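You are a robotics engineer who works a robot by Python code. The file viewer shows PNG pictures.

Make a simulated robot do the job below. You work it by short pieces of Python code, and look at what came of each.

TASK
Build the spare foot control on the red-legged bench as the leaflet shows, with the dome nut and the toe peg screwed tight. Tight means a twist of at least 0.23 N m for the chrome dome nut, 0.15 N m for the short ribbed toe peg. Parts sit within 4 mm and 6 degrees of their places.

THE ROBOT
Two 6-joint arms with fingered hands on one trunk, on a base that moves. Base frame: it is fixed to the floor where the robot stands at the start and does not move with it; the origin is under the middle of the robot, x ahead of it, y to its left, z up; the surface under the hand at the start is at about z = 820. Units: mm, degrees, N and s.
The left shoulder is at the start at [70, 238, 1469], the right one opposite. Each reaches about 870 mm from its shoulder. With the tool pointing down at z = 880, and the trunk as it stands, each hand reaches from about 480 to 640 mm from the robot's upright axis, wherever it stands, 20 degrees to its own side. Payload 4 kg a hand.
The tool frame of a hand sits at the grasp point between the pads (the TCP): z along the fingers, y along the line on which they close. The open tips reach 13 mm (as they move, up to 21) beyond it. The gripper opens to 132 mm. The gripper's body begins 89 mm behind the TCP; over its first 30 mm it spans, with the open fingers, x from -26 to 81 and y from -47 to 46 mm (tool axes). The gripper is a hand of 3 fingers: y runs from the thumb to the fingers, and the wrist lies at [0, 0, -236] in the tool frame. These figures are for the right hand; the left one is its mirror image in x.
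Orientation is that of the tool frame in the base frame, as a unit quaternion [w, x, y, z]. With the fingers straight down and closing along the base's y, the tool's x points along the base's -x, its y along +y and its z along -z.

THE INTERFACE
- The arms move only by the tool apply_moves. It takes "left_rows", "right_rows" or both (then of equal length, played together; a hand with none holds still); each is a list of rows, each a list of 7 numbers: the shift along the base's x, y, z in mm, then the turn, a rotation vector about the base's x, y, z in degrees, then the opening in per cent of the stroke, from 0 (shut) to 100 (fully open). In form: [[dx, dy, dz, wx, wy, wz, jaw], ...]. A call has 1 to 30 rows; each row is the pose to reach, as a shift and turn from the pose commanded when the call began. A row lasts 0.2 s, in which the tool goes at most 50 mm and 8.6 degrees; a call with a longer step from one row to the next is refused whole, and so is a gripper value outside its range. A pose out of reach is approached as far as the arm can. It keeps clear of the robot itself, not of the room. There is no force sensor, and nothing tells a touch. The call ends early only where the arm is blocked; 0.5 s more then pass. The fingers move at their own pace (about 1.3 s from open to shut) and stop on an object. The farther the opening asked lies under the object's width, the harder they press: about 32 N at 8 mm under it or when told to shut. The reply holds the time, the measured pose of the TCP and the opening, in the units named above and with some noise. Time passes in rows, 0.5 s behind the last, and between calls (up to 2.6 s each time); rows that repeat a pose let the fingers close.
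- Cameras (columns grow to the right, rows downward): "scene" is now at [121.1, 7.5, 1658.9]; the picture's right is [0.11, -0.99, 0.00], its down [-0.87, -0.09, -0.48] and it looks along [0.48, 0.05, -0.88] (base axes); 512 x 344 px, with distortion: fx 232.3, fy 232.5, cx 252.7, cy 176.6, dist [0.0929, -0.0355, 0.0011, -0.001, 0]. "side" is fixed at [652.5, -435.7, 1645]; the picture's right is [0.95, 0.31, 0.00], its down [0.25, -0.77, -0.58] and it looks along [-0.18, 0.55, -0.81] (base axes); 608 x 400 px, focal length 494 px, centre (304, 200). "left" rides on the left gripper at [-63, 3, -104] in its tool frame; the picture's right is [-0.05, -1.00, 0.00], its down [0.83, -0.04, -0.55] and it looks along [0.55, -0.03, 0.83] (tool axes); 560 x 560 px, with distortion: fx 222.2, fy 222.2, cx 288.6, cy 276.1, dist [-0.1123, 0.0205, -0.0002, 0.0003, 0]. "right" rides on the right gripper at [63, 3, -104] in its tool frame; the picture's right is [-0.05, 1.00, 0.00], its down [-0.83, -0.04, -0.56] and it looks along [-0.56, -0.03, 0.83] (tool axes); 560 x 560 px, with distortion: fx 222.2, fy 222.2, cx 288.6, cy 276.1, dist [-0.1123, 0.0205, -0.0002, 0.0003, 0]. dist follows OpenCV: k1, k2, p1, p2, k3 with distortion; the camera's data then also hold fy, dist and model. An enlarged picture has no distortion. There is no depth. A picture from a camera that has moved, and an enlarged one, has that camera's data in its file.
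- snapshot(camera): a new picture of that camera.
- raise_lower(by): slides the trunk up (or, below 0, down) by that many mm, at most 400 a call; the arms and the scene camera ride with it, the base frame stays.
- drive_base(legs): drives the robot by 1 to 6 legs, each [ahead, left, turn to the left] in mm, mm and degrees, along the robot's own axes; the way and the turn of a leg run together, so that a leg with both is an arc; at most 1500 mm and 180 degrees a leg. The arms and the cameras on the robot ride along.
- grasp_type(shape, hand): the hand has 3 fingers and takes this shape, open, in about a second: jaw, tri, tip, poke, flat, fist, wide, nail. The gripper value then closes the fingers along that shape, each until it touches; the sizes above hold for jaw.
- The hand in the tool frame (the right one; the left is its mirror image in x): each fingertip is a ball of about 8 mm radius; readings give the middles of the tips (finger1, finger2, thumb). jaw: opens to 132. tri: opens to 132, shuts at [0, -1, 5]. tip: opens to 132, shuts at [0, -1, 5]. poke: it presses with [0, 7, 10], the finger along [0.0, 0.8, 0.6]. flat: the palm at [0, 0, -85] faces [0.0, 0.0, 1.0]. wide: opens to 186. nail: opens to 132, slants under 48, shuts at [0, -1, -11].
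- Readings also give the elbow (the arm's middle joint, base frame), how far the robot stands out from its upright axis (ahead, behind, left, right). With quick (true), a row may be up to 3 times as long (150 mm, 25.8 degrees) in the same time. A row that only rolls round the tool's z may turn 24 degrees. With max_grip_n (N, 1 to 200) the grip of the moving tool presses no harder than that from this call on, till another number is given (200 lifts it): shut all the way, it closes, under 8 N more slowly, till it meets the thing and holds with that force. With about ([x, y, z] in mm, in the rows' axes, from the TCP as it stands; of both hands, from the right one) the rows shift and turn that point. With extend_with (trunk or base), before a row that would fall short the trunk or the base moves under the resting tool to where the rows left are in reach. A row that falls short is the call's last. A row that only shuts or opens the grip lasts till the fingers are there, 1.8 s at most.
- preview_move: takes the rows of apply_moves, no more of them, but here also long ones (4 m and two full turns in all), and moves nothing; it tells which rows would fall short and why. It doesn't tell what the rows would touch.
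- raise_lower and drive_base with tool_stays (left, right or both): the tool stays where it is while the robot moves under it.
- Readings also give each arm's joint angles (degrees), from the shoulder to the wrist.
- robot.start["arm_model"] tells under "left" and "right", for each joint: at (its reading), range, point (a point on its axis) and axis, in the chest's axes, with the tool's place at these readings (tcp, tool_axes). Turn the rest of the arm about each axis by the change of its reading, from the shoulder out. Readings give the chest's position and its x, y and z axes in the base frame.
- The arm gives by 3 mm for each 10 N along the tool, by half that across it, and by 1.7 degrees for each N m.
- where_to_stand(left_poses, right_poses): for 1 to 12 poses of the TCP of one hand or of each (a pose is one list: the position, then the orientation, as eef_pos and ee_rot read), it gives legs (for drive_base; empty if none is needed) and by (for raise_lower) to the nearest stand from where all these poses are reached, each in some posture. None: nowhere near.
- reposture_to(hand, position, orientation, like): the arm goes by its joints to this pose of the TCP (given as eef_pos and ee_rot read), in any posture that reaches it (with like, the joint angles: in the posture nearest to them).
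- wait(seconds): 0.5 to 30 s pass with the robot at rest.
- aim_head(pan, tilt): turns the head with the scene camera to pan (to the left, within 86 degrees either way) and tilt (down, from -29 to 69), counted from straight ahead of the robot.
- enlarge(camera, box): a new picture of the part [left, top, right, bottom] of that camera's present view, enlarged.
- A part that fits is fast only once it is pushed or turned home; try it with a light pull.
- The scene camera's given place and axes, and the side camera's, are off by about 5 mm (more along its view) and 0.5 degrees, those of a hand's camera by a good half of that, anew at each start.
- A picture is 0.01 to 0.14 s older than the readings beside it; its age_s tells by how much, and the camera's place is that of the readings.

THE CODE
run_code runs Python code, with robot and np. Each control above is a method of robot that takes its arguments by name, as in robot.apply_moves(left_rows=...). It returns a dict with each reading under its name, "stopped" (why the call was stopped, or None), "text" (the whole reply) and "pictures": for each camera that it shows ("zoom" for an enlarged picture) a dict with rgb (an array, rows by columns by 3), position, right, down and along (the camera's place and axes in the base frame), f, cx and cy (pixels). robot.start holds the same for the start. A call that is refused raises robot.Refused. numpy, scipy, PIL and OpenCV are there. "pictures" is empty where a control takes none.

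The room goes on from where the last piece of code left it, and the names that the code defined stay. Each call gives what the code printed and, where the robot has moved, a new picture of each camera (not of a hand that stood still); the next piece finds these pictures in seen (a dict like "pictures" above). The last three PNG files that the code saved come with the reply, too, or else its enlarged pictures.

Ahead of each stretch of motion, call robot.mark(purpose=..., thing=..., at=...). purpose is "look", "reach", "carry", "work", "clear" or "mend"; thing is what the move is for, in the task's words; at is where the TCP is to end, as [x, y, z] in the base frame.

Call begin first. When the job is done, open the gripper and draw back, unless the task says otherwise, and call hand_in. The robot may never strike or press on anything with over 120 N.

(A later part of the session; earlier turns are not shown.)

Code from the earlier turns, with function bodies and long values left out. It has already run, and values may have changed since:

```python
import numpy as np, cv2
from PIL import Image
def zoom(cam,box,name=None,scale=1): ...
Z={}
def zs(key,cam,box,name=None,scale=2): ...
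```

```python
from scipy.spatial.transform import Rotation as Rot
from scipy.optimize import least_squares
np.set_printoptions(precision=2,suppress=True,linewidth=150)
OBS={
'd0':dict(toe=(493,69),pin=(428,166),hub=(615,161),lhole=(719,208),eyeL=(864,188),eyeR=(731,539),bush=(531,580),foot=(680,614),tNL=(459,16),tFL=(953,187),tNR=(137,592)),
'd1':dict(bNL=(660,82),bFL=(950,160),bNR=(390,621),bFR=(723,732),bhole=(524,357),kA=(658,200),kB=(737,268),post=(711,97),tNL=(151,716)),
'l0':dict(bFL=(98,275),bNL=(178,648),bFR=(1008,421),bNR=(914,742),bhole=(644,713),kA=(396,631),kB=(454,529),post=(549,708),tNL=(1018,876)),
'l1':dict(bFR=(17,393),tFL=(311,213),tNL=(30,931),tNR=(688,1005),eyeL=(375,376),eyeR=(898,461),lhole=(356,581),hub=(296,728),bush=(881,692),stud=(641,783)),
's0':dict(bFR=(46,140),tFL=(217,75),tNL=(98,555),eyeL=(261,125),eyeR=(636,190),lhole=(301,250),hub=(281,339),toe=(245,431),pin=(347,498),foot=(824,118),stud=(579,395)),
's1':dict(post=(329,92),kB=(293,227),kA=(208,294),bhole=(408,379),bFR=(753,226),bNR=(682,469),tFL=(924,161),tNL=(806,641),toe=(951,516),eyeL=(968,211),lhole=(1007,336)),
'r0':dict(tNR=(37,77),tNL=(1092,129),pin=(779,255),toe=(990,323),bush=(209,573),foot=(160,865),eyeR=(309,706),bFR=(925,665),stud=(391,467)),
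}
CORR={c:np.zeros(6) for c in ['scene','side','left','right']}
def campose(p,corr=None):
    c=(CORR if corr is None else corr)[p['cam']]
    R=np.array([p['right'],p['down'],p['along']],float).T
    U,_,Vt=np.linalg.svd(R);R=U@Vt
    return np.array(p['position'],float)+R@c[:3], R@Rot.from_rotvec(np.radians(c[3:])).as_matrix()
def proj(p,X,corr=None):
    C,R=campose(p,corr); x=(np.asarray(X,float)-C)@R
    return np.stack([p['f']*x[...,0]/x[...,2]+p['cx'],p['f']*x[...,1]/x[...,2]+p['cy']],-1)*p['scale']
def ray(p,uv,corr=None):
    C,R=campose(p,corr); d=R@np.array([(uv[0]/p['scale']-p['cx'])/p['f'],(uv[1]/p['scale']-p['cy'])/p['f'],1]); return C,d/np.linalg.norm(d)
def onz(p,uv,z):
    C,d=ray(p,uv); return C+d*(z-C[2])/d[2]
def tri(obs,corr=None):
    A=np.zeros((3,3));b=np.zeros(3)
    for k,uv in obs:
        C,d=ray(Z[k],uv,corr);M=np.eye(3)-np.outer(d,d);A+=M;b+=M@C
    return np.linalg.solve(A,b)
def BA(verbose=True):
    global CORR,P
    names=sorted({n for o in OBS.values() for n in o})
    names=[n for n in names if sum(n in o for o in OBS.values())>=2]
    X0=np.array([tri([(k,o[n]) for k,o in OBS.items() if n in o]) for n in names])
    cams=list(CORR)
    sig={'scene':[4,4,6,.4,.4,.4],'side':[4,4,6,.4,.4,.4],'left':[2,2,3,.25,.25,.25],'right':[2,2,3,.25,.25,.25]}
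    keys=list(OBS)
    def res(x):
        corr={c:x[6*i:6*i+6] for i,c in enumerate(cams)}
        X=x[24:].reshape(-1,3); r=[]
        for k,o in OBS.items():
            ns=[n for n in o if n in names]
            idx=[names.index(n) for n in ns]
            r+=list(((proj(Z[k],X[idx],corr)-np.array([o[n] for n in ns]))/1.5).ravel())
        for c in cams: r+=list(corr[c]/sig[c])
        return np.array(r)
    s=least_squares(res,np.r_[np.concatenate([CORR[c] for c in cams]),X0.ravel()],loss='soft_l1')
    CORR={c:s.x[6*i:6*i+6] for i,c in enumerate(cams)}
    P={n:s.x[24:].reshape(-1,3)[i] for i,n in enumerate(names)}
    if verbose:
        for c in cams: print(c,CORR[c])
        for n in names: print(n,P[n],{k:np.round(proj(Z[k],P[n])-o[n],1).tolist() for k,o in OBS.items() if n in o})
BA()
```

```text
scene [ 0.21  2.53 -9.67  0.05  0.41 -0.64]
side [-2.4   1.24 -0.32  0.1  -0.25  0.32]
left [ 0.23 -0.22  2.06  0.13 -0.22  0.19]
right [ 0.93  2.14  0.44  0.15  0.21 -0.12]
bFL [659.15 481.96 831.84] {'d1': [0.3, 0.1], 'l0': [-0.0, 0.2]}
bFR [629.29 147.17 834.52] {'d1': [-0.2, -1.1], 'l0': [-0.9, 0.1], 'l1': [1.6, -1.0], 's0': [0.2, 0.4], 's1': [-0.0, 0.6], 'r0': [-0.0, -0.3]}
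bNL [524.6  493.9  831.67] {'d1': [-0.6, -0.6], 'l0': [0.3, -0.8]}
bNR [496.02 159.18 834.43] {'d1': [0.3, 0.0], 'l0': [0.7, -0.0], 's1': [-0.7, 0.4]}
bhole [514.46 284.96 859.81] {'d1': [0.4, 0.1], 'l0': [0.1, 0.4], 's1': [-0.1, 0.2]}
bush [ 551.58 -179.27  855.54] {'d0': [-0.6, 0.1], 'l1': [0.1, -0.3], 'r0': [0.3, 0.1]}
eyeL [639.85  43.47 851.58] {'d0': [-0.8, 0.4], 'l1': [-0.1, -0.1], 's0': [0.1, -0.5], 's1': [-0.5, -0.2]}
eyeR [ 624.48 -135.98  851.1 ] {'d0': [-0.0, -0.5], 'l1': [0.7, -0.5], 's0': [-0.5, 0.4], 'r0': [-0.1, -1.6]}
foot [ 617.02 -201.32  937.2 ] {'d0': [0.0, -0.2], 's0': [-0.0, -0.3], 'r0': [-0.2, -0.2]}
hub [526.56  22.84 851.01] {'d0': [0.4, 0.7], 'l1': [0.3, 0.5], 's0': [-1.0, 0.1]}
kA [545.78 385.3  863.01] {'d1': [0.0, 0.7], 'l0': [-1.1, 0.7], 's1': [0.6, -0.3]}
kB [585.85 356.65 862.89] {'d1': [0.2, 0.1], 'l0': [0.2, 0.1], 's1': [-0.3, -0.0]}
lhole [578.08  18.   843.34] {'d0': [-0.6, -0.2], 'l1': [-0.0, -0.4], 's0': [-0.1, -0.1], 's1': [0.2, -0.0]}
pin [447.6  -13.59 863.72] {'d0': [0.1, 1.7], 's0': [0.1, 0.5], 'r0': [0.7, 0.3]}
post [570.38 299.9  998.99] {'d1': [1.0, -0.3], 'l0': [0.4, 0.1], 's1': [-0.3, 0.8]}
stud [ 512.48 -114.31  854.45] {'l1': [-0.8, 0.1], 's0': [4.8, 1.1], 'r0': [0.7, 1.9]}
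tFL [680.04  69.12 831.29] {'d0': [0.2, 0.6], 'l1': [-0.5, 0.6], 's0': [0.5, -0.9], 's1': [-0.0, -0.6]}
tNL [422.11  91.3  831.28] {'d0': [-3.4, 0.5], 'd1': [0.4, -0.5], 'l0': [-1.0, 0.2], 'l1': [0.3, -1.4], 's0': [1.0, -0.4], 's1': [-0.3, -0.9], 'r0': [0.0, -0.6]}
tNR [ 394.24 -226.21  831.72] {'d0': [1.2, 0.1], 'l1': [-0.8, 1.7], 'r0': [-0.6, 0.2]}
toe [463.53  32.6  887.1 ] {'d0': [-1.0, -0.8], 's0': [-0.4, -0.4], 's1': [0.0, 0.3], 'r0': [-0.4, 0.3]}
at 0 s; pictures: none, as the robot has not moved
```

```python
AM=robot.start['arm_model']
def FKc(h,q,full=False):
    m=AM[h]; R=np.eye(3); t=np.zeros(3); pts=[]
    for i in range(7):
        a=np.array(m['axis'][i],float); pt=np.array(m['point'][i],float)
        pts.append(R@pt+t)
        if np.linalg.norm(a)<0.5: continue
        a/=np.linalg.norm(a)
        th=np.radians(q[i]-m['at'][i]); K=np.array([[0,-a[2],a[1]],[a[2],0,-a[0]],[-a[1],a[0],0]])
        Ri=np.eye(3)+np.sin(th)*K+(1-np.cos(th))*K@K
        t=t+R@(pt-Ri@pt); R=R@Ri
    T=np.array(m['tool_axes'],float).T
    if full: return R@np.array(m['tcp'])+t,R@T,np.array(pts)
    return R@np.array(m['tcp'])+t,R@T
def Rz(a): return Rot.from_euler('z',a,degrees=True).as_matrix()
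def Rx(a): return Rot.from_euler('x',a,degrees=True).as_matrix()
def Ry(a): return Rot.from_euler('y',a,degrees=True).as_matrix()
R0=np.diag([-1.,1,-1])
def IK(h,pos,R,stand,q0=None,lim=True):
    # stand: x,y,heading,chest z
    Rb=Rz(stand[2]); pc=Rb.T@(np.array(pos,float)-np.array([stand[0],stand[1],stand[3]]))-np.array([4.1,0,0]); Rc=Rb.T@R
    idx=[0,1,3,4,5,6]; rg=np.array(AM[h]['range'])[idx]
    if q0 is None: q0=AM[h]['at']
    def f(x):
        q=np.zeros(7);q[idx]=x;p,Rr=FKc(h,q)
        return np.r_[p-pc,200*Rot.from_matrix(Rr@Rc.T).as_rotvec()]
    lo,hi=rg[:,0].copy(),rg[:,1].copy()
    lo[5]=-720;hi[5]=720
    s=least_squares(f,np.clip(np.array(q0,float)[idx],lo+1,hi-1),bounds=(lo,hi),max_nfev=40)
    q=np.zeros(7);q[idx]=s.x
    return q,np.linalg.norm(s.fun)
import time
t0=time.time()
for h in ['left','right']:
    for cz in [1468,1400,1330]:
        print(h,cz)
        for z in [850,1020]:
            for x in [400,480,560,620]:
                s=''
                for y in range(-100,801,50):
                    q,e=IK(h,[x,y if h=='left' else -y,z],R0,[0,0,0,cz])
                    s+='#' if e<1 else '.'
                print(z,x,s)
    break
print(time.time()-t0)
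```

```text
left 1468
850 400 ....###########....
850 480 ...##########......
850 560 ....######.........
850 620 ...................
1020 400 .....############..
1020 480 .....###########...
1020 560 ...###########.....
1020 620 ..##########.......
left 1400
850 400 .....###########...
850 480 ....###########....
850 560 ..###########......
850 620 .....####..........
1020 400 ..........########.
1020 480 ..........#######..
1020 560 ....##...######....
1020 620 ...##########......
left 1330
850 400 .....############..
850 480 ....############...
850 560 ...###########.....
850 620 ...#########.......
1020 400 ..........##...###.
1020 480 ............#####..
1020 560 ............###....
1020 620 ...##.....####.....
21.651631832122803
at 0 s; pictures: none, as the robot has not moved
```

```python
def rotm(a,th):
    K=np.array([[0,-a[2],a[1]],[a[2],0,-a[0]],[-a[1],a[0],0]]); return np.eye(3)+np.sin(th)*K+(1-np.cos(th))*K@K
def cr(a,b): return np.array([a[1]*b[2]-a[2]*b[1],a[2]*b[0]-a[0]*b[2],a[0]*b[1]-a[1]*b[0]])
def pk1(w,u,v):
    u=u-w*(w@u);v=v-w*(w@v); return np.arctan2(w@cr(u,v),u@v)
def pk2(w1,w2,u,v):
    c=w1@w2; al=(c*(w2@u)-w1@v)/(c*c-1); be=(c*(w1@v)-w2@u)/(c*c-1); n=cr(w1,w2)
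    g=(u@u-al*al-be*be-2*al*be*c)/(n@n)
    if g<0: return []
    out=[]
    for s in (1,-1):
        z=al*w1+be*w2+s*np.sqrt(g)*n
        out.append((pk1(w1,z,v),pk1(w2,u,z)))
    return out
KM={}
for h in AM:
    m=AM[h]; ax=[np.array(a,float)/max(np.linalg.norm(a),1e-9) for a in m['axis']]
    T=np.array(m['tool_axes'],float).T; U,_,Vt=np.linalg.svd(T);T=U@Vt
    KM[h]=dict(ax=ax,S=np.array(m['point'][1]),E=np.array(m['point'][3]),W=np.array(m['point'][5]),T=T,wt=T.T@(np.array(m['point'][5])-np.array(m['tcp'])),at=np.array(m['at']),rg=np.array(m['range']))
def wrap(a): return (a+180)%360-180
def AIK(h,pos,R,stand,roll=False):
    k=KM[h];ax=k['ax']
    Rb=Rz(stand[2]) if stand[2] else np.eye(3)
    pc=Rb.T@(np.array(pos,float)-np.array([stand[0],stand[1],stand[3]]))-np.array([4.1,0,0]); Rc=Rb.T@R
    W=pc+Rc@k['wt']; d=np.linalg.norm(W-k['S'])
    w=ax[3];u=k['W']-k['E'];v=k['S']-k['E']
    up=u-w*(w@u);vp=v-w*(w@v);d2=d*d-(w@(u-v))**2
    c=(up@up+vp@vp-d2)/(2*np.linalg.norm(up)*np.linalg.norm(vp))
    if abs(c)>1: return None,-99
    th0=pk1(w,u,v); best=(None,-99)
    for s in (1,-1):
        t4=th0+s*np.arccos(c); q4=wrap(np.degrees(t4)+k['at'][3])
        if not -10<q4<160: continue
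        R4=rotm(w,t4); uu=R4@u+k['E']-k['S']
        for t1,t2 in pk2(ax[0],ax[1],uu,W-k['S']):
            R3=rotm(ax[0],t1)@rotm(ax[1],t2)@R4
            Rw=R3.T@Rc@k['T'].T
            for t5,t6 in pk2(ax[4],ax[5],ax[6],Rw@ax[6]):
                R7=(rotm(ax[4],t5)@rotm(ax[5],t6)).T@Rw
                t7=pk1(ax[6],ax[5],R7@ax[5])
                q=wrap(np.degrees([t1,t2,0,t4,t5,t6,t7])+k['at'])
                if q[5]>0: continue
                mg=np.minimum(q-k['rg'][:,0],k['rg'][:,1]-q); mg[2]=99; mg[3]=min(mg[3],q[3]-25)
                if not roll: mg[6]=99
                if mg.min()>best[1]: best=(q,mg.min())
    return best
print(AIK('left',[591.9,258.5,1106.2],R0,[0,0,0,1468.4]),AIK('right',[470,-195.1,986.4],R0,[0,0,0,1468.4]))
keys={'bush':(552,-179,850),'foot':(617,-201,925),'nut':(452,-173,845),'lever':(522,-27,845),'rod':(632,-46,850),'pin':(448,-14,862),'toe':(463,33,875),
 'post':(570,300,1030),'postlo':(570,300,930),'posthi':(570,300,1105),'rodp':(630,385,890),'pinp':(622,295,900),'toep':(558,162,925),'levp':(566,250,875)}
def bestz(h,pos,st):
    return max((AIK(h,pos,R0,[*st,cz])[1],cz) for cz in range(1290,1495,40))
t0=time.time();res=[]
for h,ys in (('left',range(-300,1,50)),('right',range(150,501,50))):
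    for sx in (0,50,100,150):
        for sy in ys:
            for hd in (-30,-15,0,15,30):
                m=99
                for n in ['foot','rodp','nut','posthi','post','bush','pin','pinp']:
                    m=min(m,bestz(h,keys[n],(sx,sy,hd))[0])
                    if m<-3:break
                res.append((round(m,1),h,sx,sy,hd))
res.sort(reverse=True);print(res[:25],time.time()-t0)
```

```text
(array([  38.41,    2.86,    0.  ,   76.2 ,    2.48, -114.79,   89.26]), np.float64(0.20806039939444076)) (array([  10.64,   -7.71,    0.  ,   95.59,   -7.91, -106.32,  -90.78]), np.float64(8.678760068070702))
[(np.float64(8.1), 'right', 50, 400, 30), (np.float64(7.8), 'right', 100, 400, 30), (np.float64(6.0), 'right', 100, 450, 30), (np.float64(6.0), 'left', 0, -150, -15), (np.float64(4.7), 'right', 50, 450, 30), (np.float64(4.4), 'right', 0, 400, 30), (np.float64(3.7), 'left', 150, -300, 0), (np.float64(3.4), 'right', 0, 250, 15), (np.float64(2.2), 'left', 50, -150, -15), (np.float64(1.9), 'right', 0, 150, 30), (np.float64(1.9), 'left', 0, -100, -15), (np.float64(1.7), 'right', 150, 500, 15), (np.float64(1.0), 'right', 150, 400, 30), (np.float64(0.3), 'right', 0, 300, 15), (np.float64(-0.0), 'right', 50, 400, 0), (np.float64(-0.7), 'left', 100, -250, 0), (np.float64(-0.9), 'right', 50, 150, 30), (np.float64(-1.0), 'right', 150, 450, 30), (np.float64(-1.2), 'left', 0, -50, -15), (np.float64(-1.9), 'right', 0, 200, 30), (np.float64(-2.1), 'left', 50, -100, -15), (np.float64(-2.4), 'right', 0, 350, 15), (np.float64(-2.5), 'right', 50, 250, 15), (np.float64(-2.6), 'right', 50, 300, 15), (np.float64(-3.3), 'right', 100, 150, 30)] 2.095632791519165
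at 0 s; pictures: none, as the robot has not moved
```

```python
def Rt(psi,tilt=0):
    # left hand: camera side at azimuth psi, wrist leaning to the camera side by tilt
    return Rz(psi)@Ry(tilt)@R0
poses={'bush':((552,-179,848),Rt(180,28)),'bushup':((552,-179,950),Rt(180,28)),'bushpost':((570,300,1030),Rt(180,28)),'bushlo':((570,300,875),Rt(180,28)),
 'foot':((617,-201,915),R0),'footup':((617,-201,1000),R0),'nut':((452,-173,845),R0),'nutup':((452,-173,930),R0),'lever':((522,-27,845),R0),'rod':((632,-46,850),R0),'pin':((448,-14,862),R0),'pinup':((448,-14,930),R0),'toe':((463,33,875),R0),'toeup':((463,33,950),R0),
 'post':((570,300,1010),R0),'posthi':((570,300,1095),R0),'rodp':((630,385,885),R0),'pinp':((622,295,895),R0),'toep':((558,162,925),R0),'levp':((566,250,875),R0),'levhi':((566,250,1030),R0)}
res=[]
for sx in range(-60,121,20):
    for sy in range(-260,-39,20):
        for hd in (-30,-25,-20,-15,-10,-5):
            for cz in (1430,1450,1468,1490):
                m=99
                for n in ['foot','rodp','posthi','nutup','pinup']+list(poses):
                    m=min(m,AIK('left',*poses[n],(sx,sy,hd,cz))[1])
                    if m<-6:break
                res.append((round(float(m),1),sx,sy,hd,cz))
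res.sort(reverse=True);print(res[:20])
st=res[0][1:]
for n in poses: print(n,*AIK('left',*poses[n],st))
```

```text
[(-6.1, 120, -60, -15, 1430), (-6.1, 120, -80, -10, 1468), (-6.1, 120, -120, -10, 1430), (-6.1, 100, -60, -10, 1450), (-6.2, 120, -100, -10, 1450), (-6.2, 100, -100, -5, 1468), (-6.2, -20, -260, -5, 1430), (-6.3, 100, -120, -5, 1450), (-6.3, 100, -140, -5, 1430), (-6.4, 100, -80, -10, 1430), (-6.4, 80, -140, -10, 1468), (-6.5, 80, -100, -5, 1430), (-6.6, 120, -100, -5, 1490), (-6.6, 60, -120, -10, 1490), (-6.6, 40, -120, -10, 1430), (-6.6, -60, -220, -25, 1490), (-6.7, 100, -40, -10, 1450), (-6.8, 100, -80, -5, 1468), (-6.8, 60, -160, -5, 1490), (-6.8, 0, -80, -20, 1430)]
bush [-10.04 -39.92   0.    77.18 -57.45 -45.51 -57.95] -16.92299085117611
bushup [-19.92 -58.62   0.    96.34 -62.93 -46.11 -77.49] -35.61677839500072
bushpost None -99
bushlo [-37.74  48.54   0.   105.67  21.56 -40.16 -49.24] 28.262490766430318
foot [ 24.66 -29.05   0.    59.97 -26.15 -88.07 119.07] -6.052756321073559
footup [  24.59  -33.98    0.     73.63  -31.11 -100.93  114.24] -10.977829829277198
nut [-10.63 -41.7    0.    82.44 -42.88 -73.94 110.22] -18.69706513284129
nutup [-17.73 -57.29   0.    97.39 -55.56 -76.53  98.61] -34.289464136333194
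lever [ -6.55 -17.98   0.    93.96 -17.87 -87.38 103.78] 5.018395023485681
rod [ 14.59 -11.73   0.    71.42 -11.34 -86.54 108.72] 11.27466164415361
pin [-21.27 -25.62   0.   108.31 -23.85 -85.55  97.17] -2.6205029394610335
pinup [-22.6  -34.96   0.   120.04 -32.   -92.8   88.32] -11.955471106922374
toe [-20.24 -15.06   0.   112.75 -14.12 -91.96  99.23] 7.940370028145082
toeup [ -19.51  -21.15    0.    125.27  -20.5  -103.76   92.62] 1.8530217417480515
post None -99
posthi None -99
rodp [ -3.55  48.14   0.    74.12  49.99 -76.18  92.88] 38.82195714952718
pinp [ -4.37  40.58   0.    87.91  40.72 -84.22 103.64] 30.784715557748086
toep [  -9.48   22.54    0.    110.91   22.61 -100.02  112.99] 14.977952853877724
levp [-13.43  35.76   0.    98.47  34.93 -83.65 109.97] 31.354380950316752
levhi [-18.83  69.63   0.   119.87  63.38 -83.49 133.02] 24.134411598113616
at 0 s; pictures: none, as the robot has not moved
```

```python
def bz(n,st):
    return max((float(AIK('left',*poses[n],(*st,cz))[1]),cz) for cz in range(1290,1495,20))
res=[]
order=['foot','rodp','posthi','nutup','footup','pinup','post','bush','bushup','pinp']
for sx in range(-100,121,25):
    for sy in range(-350,-49,25):
        for hd in (-30,-25,-20,-15,-10,-5,0,5):
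            m=99
            for n in order:
                m=min(m,bz(n,(sx,sy,hd))[0])
                if m<0:break
            if m>=0: res.append((round(float(m),1),sx,sy,hd))
res.sort(reverse=True);print(res[:30])
for st in [res[0][1:]]:
  for n in poses:
    ok=[cz for cz in range(1250,1495,10) if AIK('left',*poses[n],(*st,cz))[1]>0]
    print(n,bz(n,st),(min(ok),max(ok)) if ok else None)
```

```text
[(11.7, -75, -50, -30), (10.8, -75, -75, -30), (9.1, -50, -100, -25), (7.7, 0, -175, -20), (6.8, -50, -75, -25), (4.8, 50, -225, -15), (4.8, -50, -50, -25), (4.7, -75, -75, -25), (4.6, 0, -150, -20), (4.5, -50, -100, -20), (4.4, -25, -125, -20), (4.2, -25, -75, -25), (3.6, 25, -200, -15), (2.4, -50, -75, -20), (2.3, -25, -150, -20), (2.2, -25, -50, -25), (2.0, -25, -100, -20), (1.8, 0, -125, -20), (1.4, 75, -250, -10), (1.4, -50, -125, -25), (0.9, 50, -200, -15), (0.5, 0, -175, -15), (0.2, 25, -175, -15), (0.0, -25, -125, -15)]
bush (13.751859369954133, 1470) (1250, 1490)
bushup (11.674826752966936, 1490) (1250, 1490)
bushpost (-99.0, 1490) None
bushlo (46.44452518426414, 1450) (1360, 1490)
foot (12.896447162615686, 1290) (1250, 1330)
footup (14.745220765502438, 1350) (1250, 1420)
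nut (14.861318595509204, 1490) (1250, 1490)
nutup (12.997242052136187, 1490) (1340, 1490)
lever (32.39446193227056, 1450) (1260, 1490)
rod (23.27499406890547, 1330) (1250, 1390)
pin (30.44171081906819, 1490) (1300, 1490)
pinup (21.465828240371238, 1490) (1370, 1490)
toe (32.73035486674726, 1490) (1290, 1490)
toeup (20.001062713782275, 1490) (1360, 1490)
post (39.3277780162955, 1390) (1380, 1490)
posthi (40.558609739080566, 1470) (1470, 1490)
rodp (18.82717964389434, 1290) (1250, 1350)
pinp (28.867464435817027, 1350) (1250, 1450)
toep (33.822784405165905, 1490) (1250, 1490)
levp (36.94993325157739, 1430) (1250, 1490)
levhi (38.48072766240492, 1370) (1360, 1490)
at 0 s; pictures: none, as the robot has not moved
```

```python
res=[]
for sx in range(-150,21,25):
    for sy in range(-150,101,25):
        for hd in (-50,-45,-40,-35,-30,-25):
            m=99
            for n in order:
                m=min(m,bz(n,(sx,sy,hd))[0])
                if m<0:break
            if m>=0: res.append((round(float(m),1),sx,sy,hd))
res.sort(reverse=True);print(res[:30])
zs('l2','left',[280,260,560,560],'a.png')
zs('d2','side',[0,150,260,400],'b.png')
```

```text
[(11.7, -75, -50, -30), (10.8, -75, -75, -30), (9.1, -50, -100, -25), (6.8, -50, -75, -25), (5.6, -50, 0, -30), (4.8, -50, -50, -25), (4.7, -75, -75, -25), (4.2, -25, -75, -25), (2.2, -25, -50, -25), (1.6, -25, 25, -30), (1.4, -50, -125, -25), (0.5, -25, -25, -25)]
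at 0 s; pictures: a.png, b.png
```

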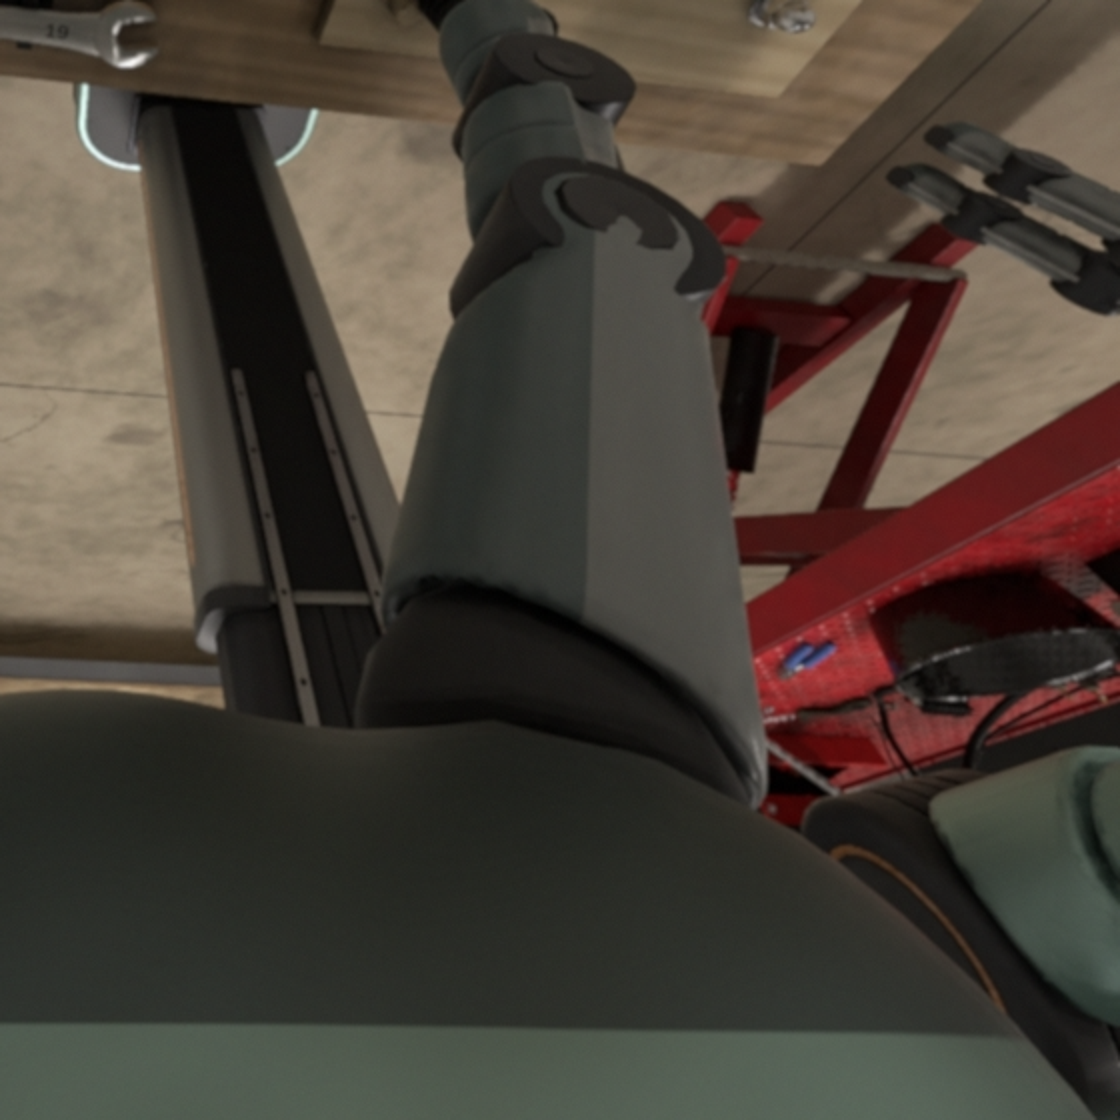

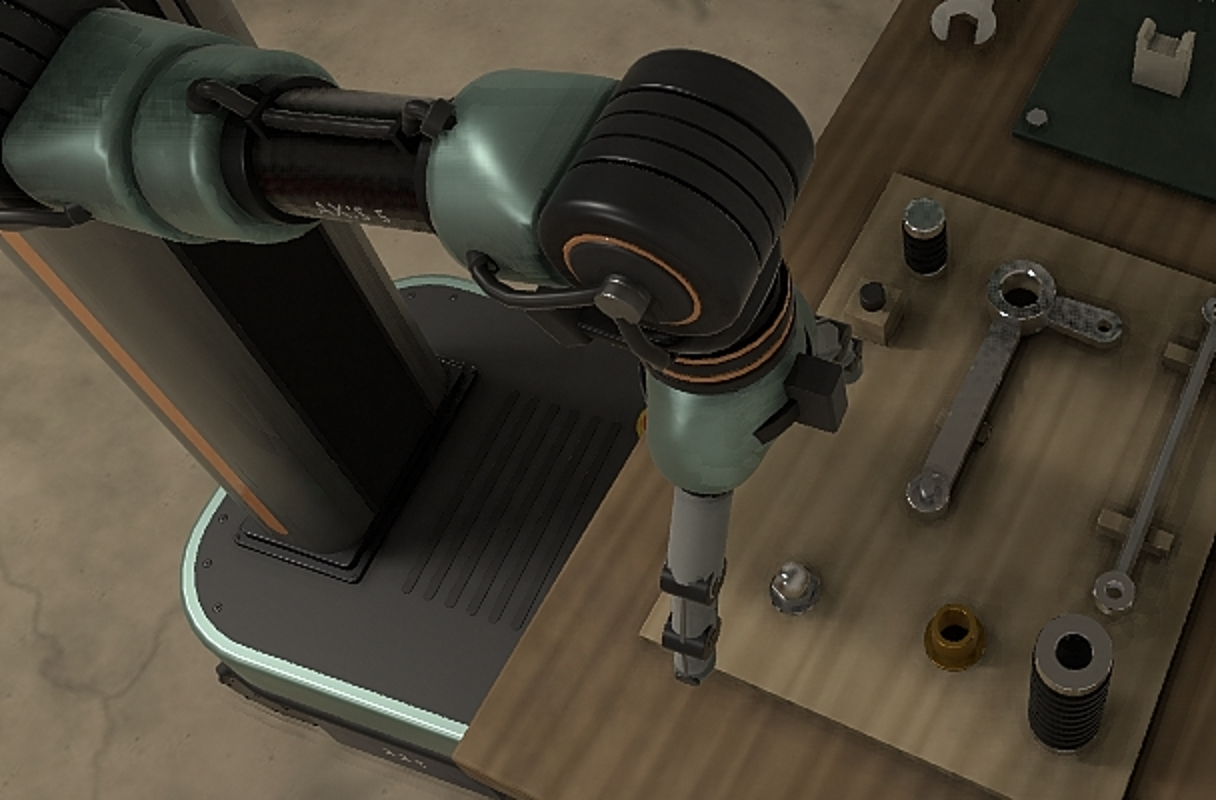

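```python
def overlay(key,pts,name,labels=None):
    p=Z[key]; im=cv2.resize(p['rgb'],None,fx=p['scale'],fy=p['scale'],interpolation=cv2.INTER_CUBIC).copy()
    for i,X in enumerate(pts):
        u=proj(p,X)
        if u.ndim==1:
            cv2.drawMarker(im,(int(round(u[0]-.5)),int(round(u[1]-.5))),(255,0,0),cv2.MARKER_CROSS,12,1)
            if labels: cv2.putText(im,str(labels[i]),(int(u[0])+5,int(u[1])-5),0,.5,(255,255,0),1)
        else:
            cv2.polylines(im,[np.round((u-.5)*16).astype(np.int32)],False,(0,255,255),1,cv2.LINE_AA,4)
    Image.fromarray(im).save(name)
def qR(q): return Rot.from_quat([q[1],q[2],q[3],q[0]]).as_matrix()
S=robot.start
pr=np.array(S['right_eef_pos']);Rr=qR(S['right_ee_rot'])
tp=[[0,0,0],[63,3,-104],[-63,3,-104],[-26,0,-89],[-26,0,-119],[0,0,-236],[-60,0,-150],[0,-75,4],[12,74,5]]
zs('d3','side',[160,190,310,380]); overlay('d3',[pr+Rr@np.array(t) for t in tp],'a.png',tp)
zs('s3','scene',[290,115,400,225]); overlay('s3',[pr+Rr@np.array(t) for t in tp],'b.png',tp)
pl=np.array(S['left_eef_pos']);Rl=qR(S['left_ee_rot'])
zs('s4','scene',[125,15,235,130]); overlay('s4',[pl+Rl@np.array(t) for t in tp],'c.png',tp)
for uv in [(735,220),(960,240)]: print(onz(Z['l2'],uv,50))
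```

```text
[ -499.46 -1354.29    50.  ]
[ -541.21 -1933.48    50.  ]
at 0 s; pictures: a.png, b.png, c.png
```

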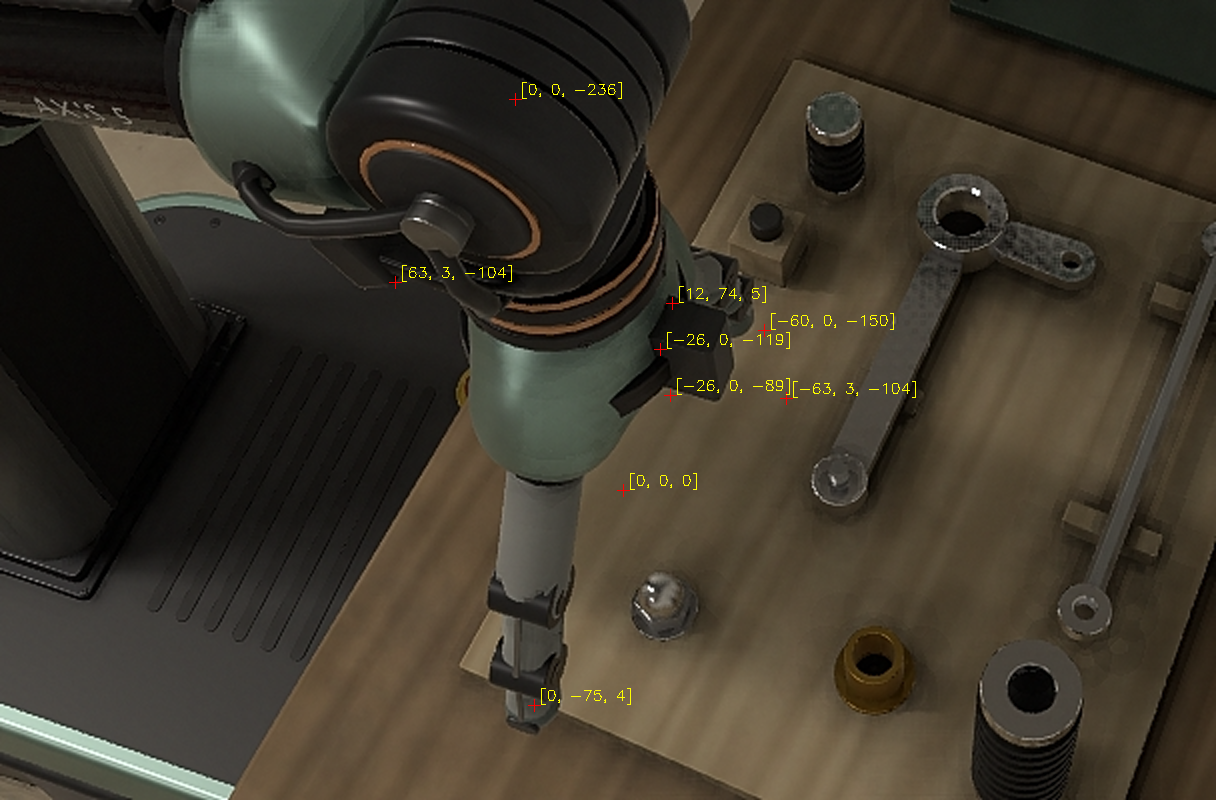

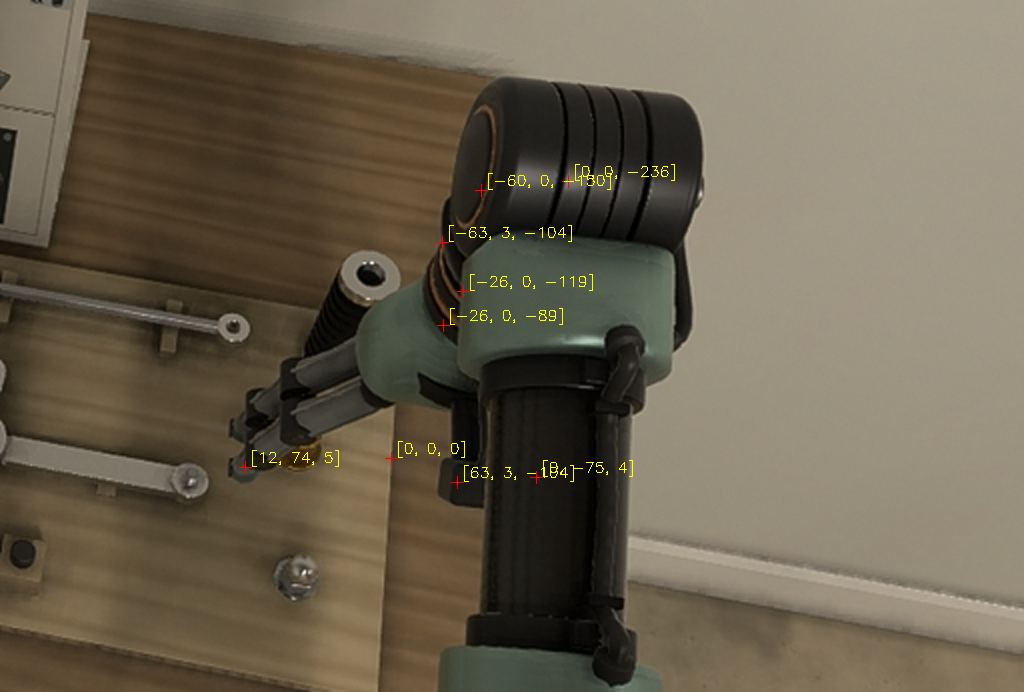

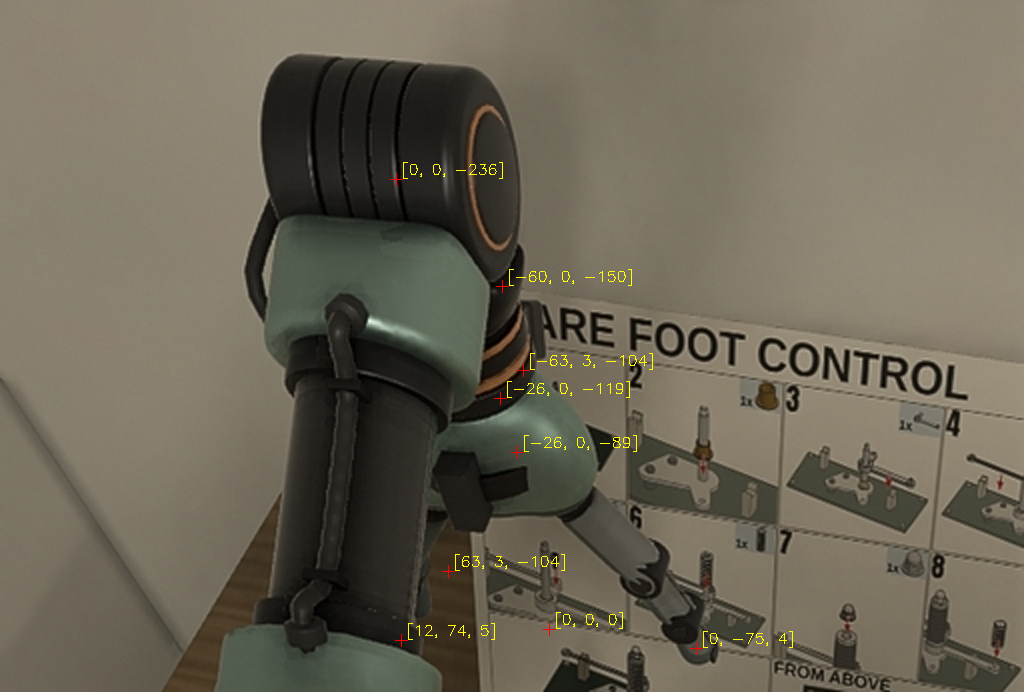

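```python
SAMEZ=[['bFL','bFR','bNL','bNR'],['tFL','tNL','tNR'],['eyeL','eyeR'],['kA','kB']]
POSE={}  # per-stand pose noise of the hand camera
def BA(verbose=True,show=None):
    global CORR,P
    names=sorted({n for o in OBS.values() for n in o})
    names=[n for n in names if sum(n in o for o in OBS.values())>=2]
    X0=np.array([tri([(k,o[n]) for k,o in OBS.items() if n in o]) for n in names])
    cams=['scene','side','left','right']
    sig={'scene':[4,4,6,.4,.4,.4],'side':[4,4,6,.4,.4,.4],'left':[2,2,3,.25,.25,.25],'right':[2,2,3,.25,.25,.25]}
    grp=sorted({Z[k].get('grp',0) for k in OBS if Z[k]['cam']=='left'})
    ng=len(grp)
    def unpack(x):
        return {c:x[6*i:6*i+6] for i,c in enumerate(cams)},{g:x[24+6*i:30+6*i] for i,g in enumerate(grp)},x[24+6*ng:].reshape(-1,3)
    def cc(k,corr,G):
        if Z[k]['cam']!='left': return corr
        return {'left':corr['left']+G[Z[k].get('grp',0)]}
    def res(x):
        corr,G,X=unpack(x); r=[]
        for k,o in OBS.items():
            ns=[n for n in o if n in names]
            if not ns: continue
            idx=[names.index(n) for n in ns]
            r+=list(((proj(Z[k],X[idx],cc(k,corr,G))-np.array([o[n] for n in ns]))/1.0).ravel())
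        for c in cams: r+=list(corr[c]/sig[c])
        for g in grp: r+=list(G[g]/np.array([.3,.3,.3,.08,.08,.08]))
        for s in SAMEZ:
            z=X[[names.index(n) for n in s if n in names],2]; r+=list((z-z.mean())/0.1)
        return np.array(r)
    s=least_squares(res,np.r_[np.concatenate([CORR[c] for c in cams]),np.zeros(6*ng),X0.ravel()],loss='soft_l1',f_scale=2)
    CORR,G,X=unpack(s.x); POSE.clear(); POSE.update(G)
    P={n:X[i] for i,n in enumerate(names)}
    if verbose:
        for c in cams: print(c,CORR[c])
        for g in grp: print('grp',g,G[g])
        for n in names:
            if show is None or n in show:
                print(n,P[n],{k:np.round(proj(Z[k],P[n],cc(k,CORR,G))-o[n],1).tolist() for k,o in OBS.items() if n in o})
del OBS['s0']['stud']
BA()
def circ(c,r,n=60):
    t=np.linspace(0,2*np.pi,n); return np.array(c,float)+np.c_[r*np.cos(t),r*np.sin(t),0*t]
zs('d4','side',[365,80,405,150],'a.png'); zs('d5','side',[280,325,360,390],'b.png'); zs('d6','side',[235,315,262,348],'c.png')
for k in ['d4','d5','d6']: print(k,Z[k]['f'])
```

```text
scene [-0.55  3.22 -8.52  0.12  0.43 -0.56]
side [-3.21  3.03  0.91  0.24 -0.19  0.33]
left [ 0.09  0.05  2.18  0.15 -0.2   0.2 ]
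right [ 0.94  2.69  0.92  0.26  0.32 -0.06]
grp 0 [ 0.    0.    0.02  0.01 -0.02  0.02]
bFL [659.24 479.94 835.09] {'d1': [0.1, -0.3], 'l0': [0.2, -0.0]}
bFR [629.27 147.38 835.1 ] {'d1': [-0.3, -0.9], 'l0': [-1.0, -0.0], 'l1': [1.5, -1.1], 's0': [0.1, 0.7], 's1': [-0.1, 0.9], 'r0': [-0.0, -0.1]}
bNL [525.6  491.74 835.09] {'d1': [0.1, -0.7], 'l0': [0.5, -0.2]}
bNR [496.25 159.49 835.1 ] {'d1': [0.3, 0.1], 'l0': [0.6, -0.0], 's1': [-0.7, 0.5]}
bhole [514.76 284.97 860.75] {'d1': [0.4, 0.3], 'l0': [0.0, 0.5], 's1': [-0.2, 0.0]}
bush [ 551.45 -178.77  855.99] {'d0': [-0.8, 0.1], 'l1': [0.0, -0.4], 'r0': [0.3, 0.2]}
eyeL [639.81  43.73 851.83] {'d0': [-0.7, 0.7], 'l1': [-0.4, -0.5], 's0': [0.3, -0.1], 's1': [-0.4, 0.2]}
eyeR [ 624.22 -135.49  851.79] {'d0': [-0.1, -0.9], 'l1': [0.9, -0.2], 's0': [-0.1, 0.2], 'r0': [0.2, -0.9]}
foot [ 616.82 -200.86  937.13] {'d0': [0.2, -0.3], 's0': [0.3, -0.2], 'r0': [-0.1, -0.3]}
hub [526.61  23.26 851.55] {'d0': [0.4, 0.6], 'l1': [0.3, 0.4], 's0': [-0.8, 0.1]}
kA [546.1  385.   864.14] {'d1': [-0.1, 1.2], 'l0': [-1.3, 0.9], 's1': [0.5, -0.5]}
kB [586.06 356.35 864.14] {'d1': [0.0, 0.2], 'l0': [0.2, 0.2], 's1': [-0.4, -0.3]}
lhole [578.06  18.41 843.92] {'d0': [-0.6, -0.4], 'l1': [-0.1, -0.5], 's0': [0.0, -0.0], 's1': [0.3, 0.0]}
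pin [447.85 -12.98 863.84] {'d0': [0.4, 1.7], 's0': [0.2, 0.5], 'r0': [0.8, 0.2]}
post [570.5  299.85 999.54] {'d1': [0.8, -0.4], 'l0': [0.5, 0.0], 's1': [-0.5, 0.7]}
stud [ 512.13 -114.31  854.67] {'l1': [-0.5, 0.5], 'r0': [-0.4, 0.7]}
tFL [679.9   69.38 831.98] {'d0': [0.3, 0.5], 'l1': [-0.5, 0.6], 's0': [0.5, -0.8], 's1': [-0.0, -0.4]}
tNL [422.38  91.75 831.97] {'d0': [-3.5, 0.4], 'd1': [0.3, -0.7], 'l0': [-1.1, 0.4], 'l1': [0.2, -1.3], 's0': [1.2, -0.4], 's1': [-0.2, -0.9], 'r0': [0.1, -0.2]}
tNR [ 394.47 -225.53  831.99] {'d0': [1.0, 0.5], 'l1': [-0.8, 1.2], 'r0': [-0.4, 0.1]}
toe [463.81  33.14 887.28] {'d0': [-0.7, -0.8], 's0': [-0.3, -0.5], 's1': [0.1, 0.3], 'r0': [-0.4, 0.2]}
d4 2822.1
d5 3039.2
d6 5986.3
at 0 s; pictures: a.png, b.png, c.png
```

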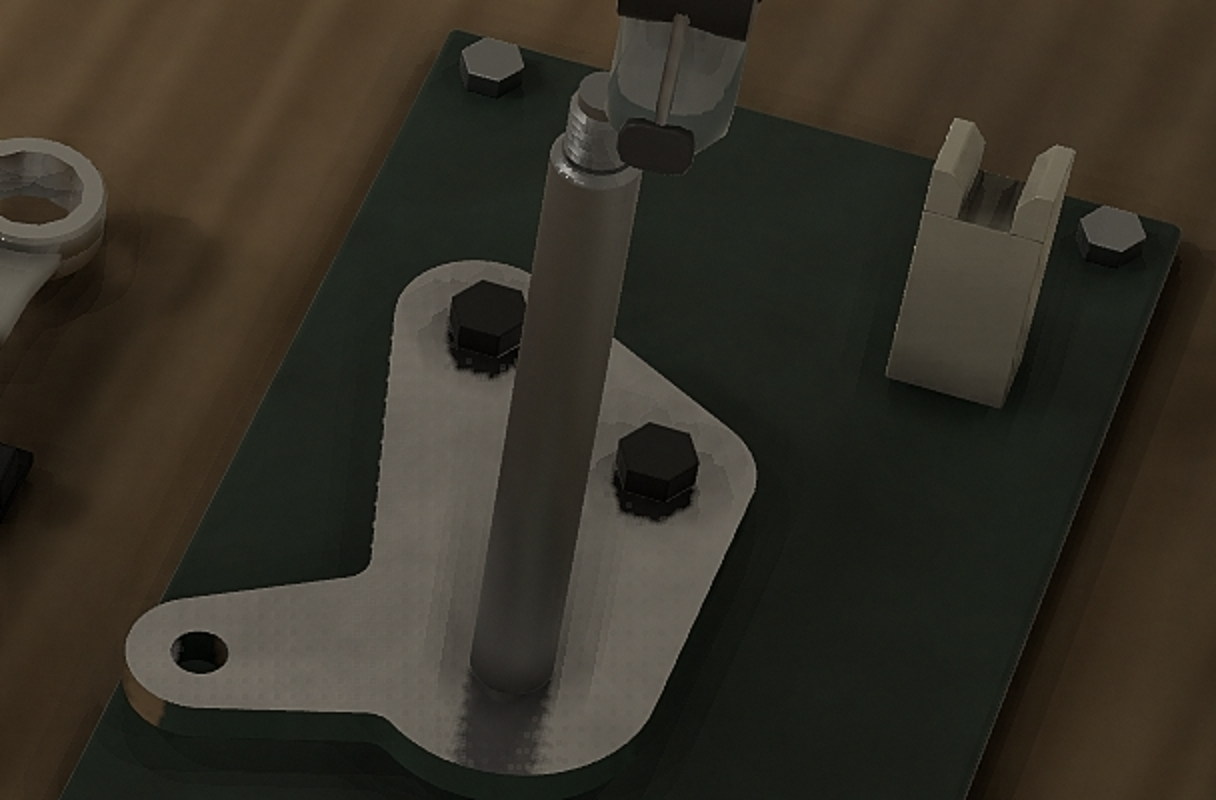

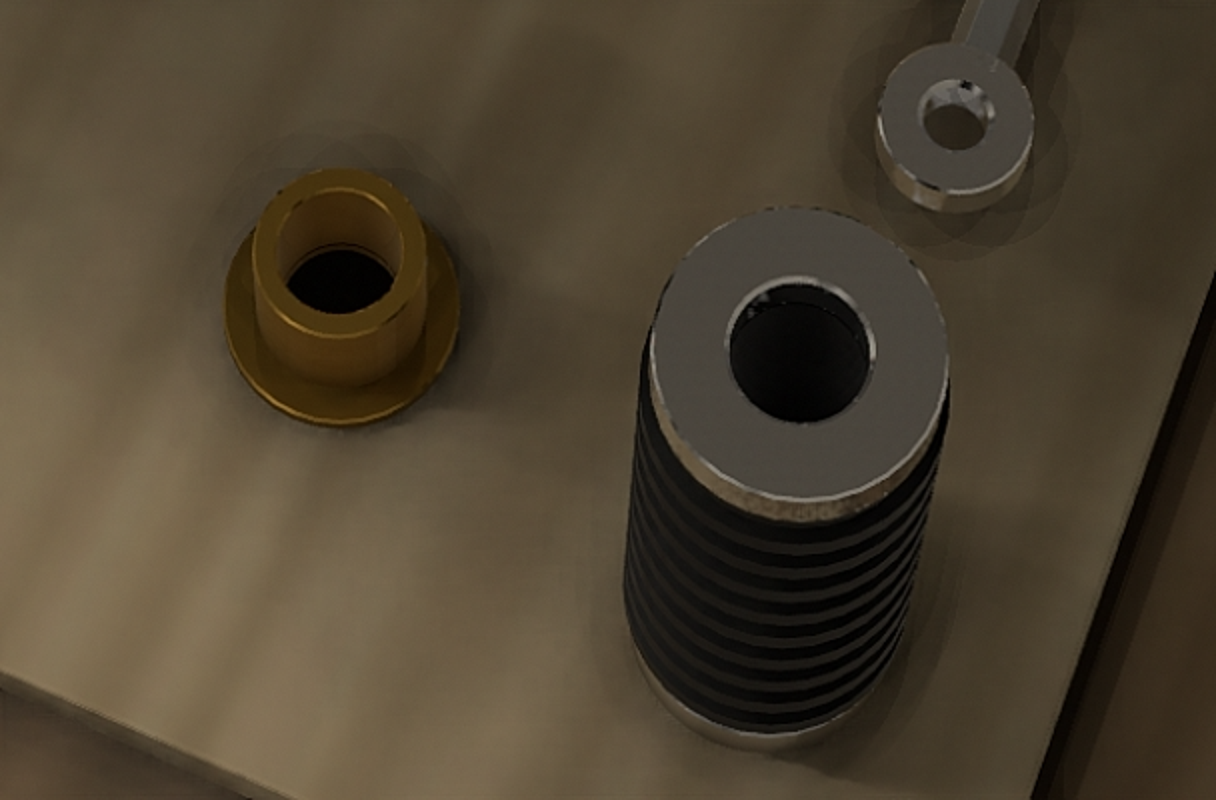

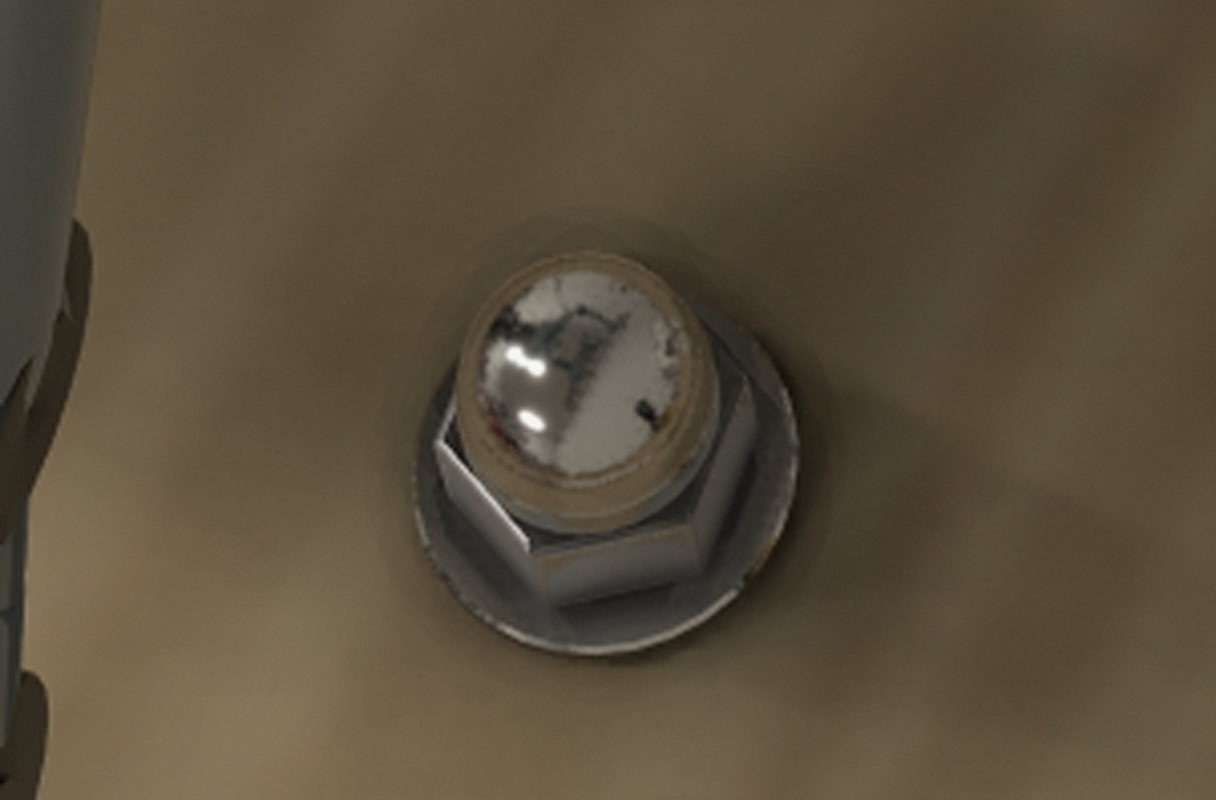

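```python
nutc=onz(Z['d6'],(606,470),833); print('nut',nutc, 'postbase',onz(Z['d4'],(512,668),860.7))
poses={'bush':((552,-179,853),Rt(180)),'bushup':((552,-179,950),Rt(180)),'bushpost':((570,300,1030),Rt(180)),'bushlo':((570,300,882),Rt(180,30)),
 'lever':((522,-27,850),Rt(-95)),'levhi':((566,250,1030),Rt(-95)),'levp':((566,250,880),Rt(-95)),'rod':((632,-46,852),Rt(-95)),'rodp':((630,385,888),Rt(-95)),'rodhi':((630,385,930),Rt(-95)),
 'pin':((448,-14,864),Rt(0)),'pinup':((448,-14,930),Rt(0)),'pinp':((622,295,895),Rt(0)),
 'foot':((617,-201,925),R0),'footup':((617,-201,1000),R0),'posthi':((570,300,1100),R0),'footlo':((570,300,975),R0),'nut':((452,-173,845),R0),'nutup':((452,-173,930),R0),'post':((570,300,1000),R0),'toe':((463,33,880),R0),'toeup':((463,33,950),R0),
 'toep':((558,162,930),R0)}
cands=[(-75,-50,-30),(-65,-60,-28),(-50,-100,-25),(-40,-105,-25),(0,-175,-20),(-20,-140,-22),(50,-225,-15)]
for n in poses:
    s='%9s'%n
    for st in cands:
        ok=[cz for cz in range(1200,1495,10) if AIK('left',*poses[n],(*st,cz))[1]>0]
        s+=' | %5.1f %s'%(bz(n,st)[0],(min(ok),max(ok)) if ok else '    None    ')
    print(s)
```

```text
nut [ 462.89 -179.32  833.  ] postbase [571.49 298.43 860.7 ]
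     bush |  19.3 (1200, 1420) |  17.7 (1210, 1430) |  17.3 (1230, 1460) |  17.4 (1240, 1470) |  17.6 (1270, 1490) |  17.0 (1250, 1490) |  15.6 (1280, 1490)
   bushup |  19.4 (1300, 1490) |  17.7 (1300, 1490) |  17.1 (1320, 1490) |  16.9 (1330, 1490) |  16.1 (1360, 1490) |  15.9 (1350, 1490) |  13.4 (1380, 1490)
 bushpost |  39.4 (1400, 1490) |  38.1 (1390, 1490) |  35.3 (1380, 1490) |  41.4 (1410, 1490) |  41.4 (1410, 1490) |  40.0 (1400, 1490) |  45.9 (1430, 1490)
   bushlo |  47.4 (1370, 1490) |  48.0 (1360, 1490) |  45.9 (1360, 1490) |  46.5 (1370, 1490) |  42.3 (1380, 1490) |  44.8 (1370, 1490) |  41.0 (1380, 1490)
    lever |  32.5 (1260, 1490) |  31.0 (1270, 1490) |  31.5 (1270, 1490) |  31.6 (1280, 1490) |  33.2 (1280, 1490) |  32.0 (1280, 1490) |  33.6 (1280, 1490)
    levhi |  38.4 (1360, 1490) |  41.8 (1200, 1490) |  42.4 (1200, 1490) |  34.8 (1380, 1490) |  41.7 (1410, 1490) |  36.6 (1380, 1490) |  44.0 (1430, 1490)
     levp |  37.8 (1210, 1490) |  36.9 (1200, 1490) |  37.4 (1200, 1490) |  38.0 (1230, 1490) |  39.3 (1260, 1490) |  38.3 (1230, 1490) |  43.1 (1280, 1490)
      rod |  23.7 (1200, 1390) |  23.4 (1200, 1400) |  24.7 (1200, 1420) |  26.7 (1210, 1440) |  29.9 (1240, 1480) |  28.3 (1230, 1460) |  32.8 (1260, 1490)
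     rodp |  19.4 (1200, 1350) |  20.4 (1200, 1360) |  14.0 (1200, 1330) |  18.0 (1200, 1350) |   9.2 (1200, 1310) |  14.2 (1200, 1330) |  10.0 (1200, 1320)
    rodhi |  23.3 (1200, 1400) |  23.7 (1200, 1400) |  20.5 (1200, 1370) |  22.6 (1200, 1390) |  16.7 (1200, 1360) |  20.7 (1200, 1380) |  17.3 (1200, 1360)
      pin |  30.5 (1300, 1490) |  29.4 (1310, 1490) |  30.3 (1310, 1490) |  30.6 (1310, 1490) |  33.3 (1290, 1490) |  31.5 (1310, 1490) |  34.2 (1200, 1490)
    pinup |  21.5 (1370, 1490) |  21.1 (1370, 1490) |  21.0 (1370, 1490) |  20.9 (1370, 1490) |  22.0 (1360, 1490) |  21.1 (1370, 1490) |  23.4 (1200, 1490)
     pinp |  28.9 (1200, 1450) |  28.8 (1200, 1450) |  28.2 (1200, 1440) |  29.5 (1200, 1450) |  29.6 (1200, 1450) |  28.7 (1200, 1450) |  30.5 (1200, 1460)
     foot |  14.5 (1200, 1340) |  15.5 (1200, 1360) |  18.2 (1220, 1410) |  18.3 (1240, 1440) |  17.8 (1290, 1490) |  17.4 (1260, 1480) |  15.3 (1320, 1490)
   footup |  14.7 (1230, 1420) |  16.3 (1250, 1440) |  18.2 (1290, 1490) |  18.2 (1310, 1490) |  17.2 (1370, 1490) |  17.2 (1340, 1490) |  14.0 (1400, 1490)
   posthi |  42.4 (1200, 1490) |  36.1 (1200, 1490) |  38.2 (1200, 1490) |  39.1 (1200, 1490) |  42.6 (1480, 1490) |  43.4 (1200, 1490) | -99.0     None    
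   footlo |  40.6 (1350, 1490) |  39.7 (1330, 1490) |  36.8 (1320, 1490) |  43.2 (1350, 1490) |  41.4 (1360, 1490) |  41.2 (1350, 1490) |  42.6 (1370, 1490)
      nut |  14.9 (1250, 1490) |  13.3 (1250, 1490) |  12.9 (1260, 1490) |  12.7 (1260, 1490) |  12.4 (1270, 1490) |  12.0 (1270, 1490) |  10.7 (1320, 1490)
    nutup |  13.0 (1340, 1490) |  11.0 (1340, 1490) |  10.5 (1350, 1490) |  10.0 (1350, 1490) |   9.3 (1360, 1490) |   8.9 (1350, 1490) |   6.5 (1400, 1490)
     post |  42.4 (1370, 1490) |  36.1 (1360, 1490) |  38.2 (1350, 1490) |  39.1 (1380, 1490) |  42.6 (1380, 1490) |  43.4 (1370, 1490) |  43.0 (1400, 1490)
      toe |  31.8 (1290, 1490) |  31.4 (1300, 1490) |  31.5 (1200, 1490) |  31.5 (1200, 1490) |  32.9 (1200, 1490) |  31.8 (1200, 1490) |  34.3 (1200, 1490)
    toeup |  20.0 (1200, 1490) |  19.4 (1370, 1490) |  19.9 (1200, 1490) |  20.1 (1200, 1490) |  22.5 (1200, 1490) |  20.7 (1200, 1490) |  25.0 (1270, 1490)
     toep |  33.1 (1200, 1490) |  32.3 (1200, 1490) |  32.8 (1200, 1490) |  33.0 (1200, 1490) |  34.6 (1220, 1490) |  33.3 (1200, 1490) |  39.3 (1290, 1490)
at 0 s; pictures: none, as the robot has not moved
```

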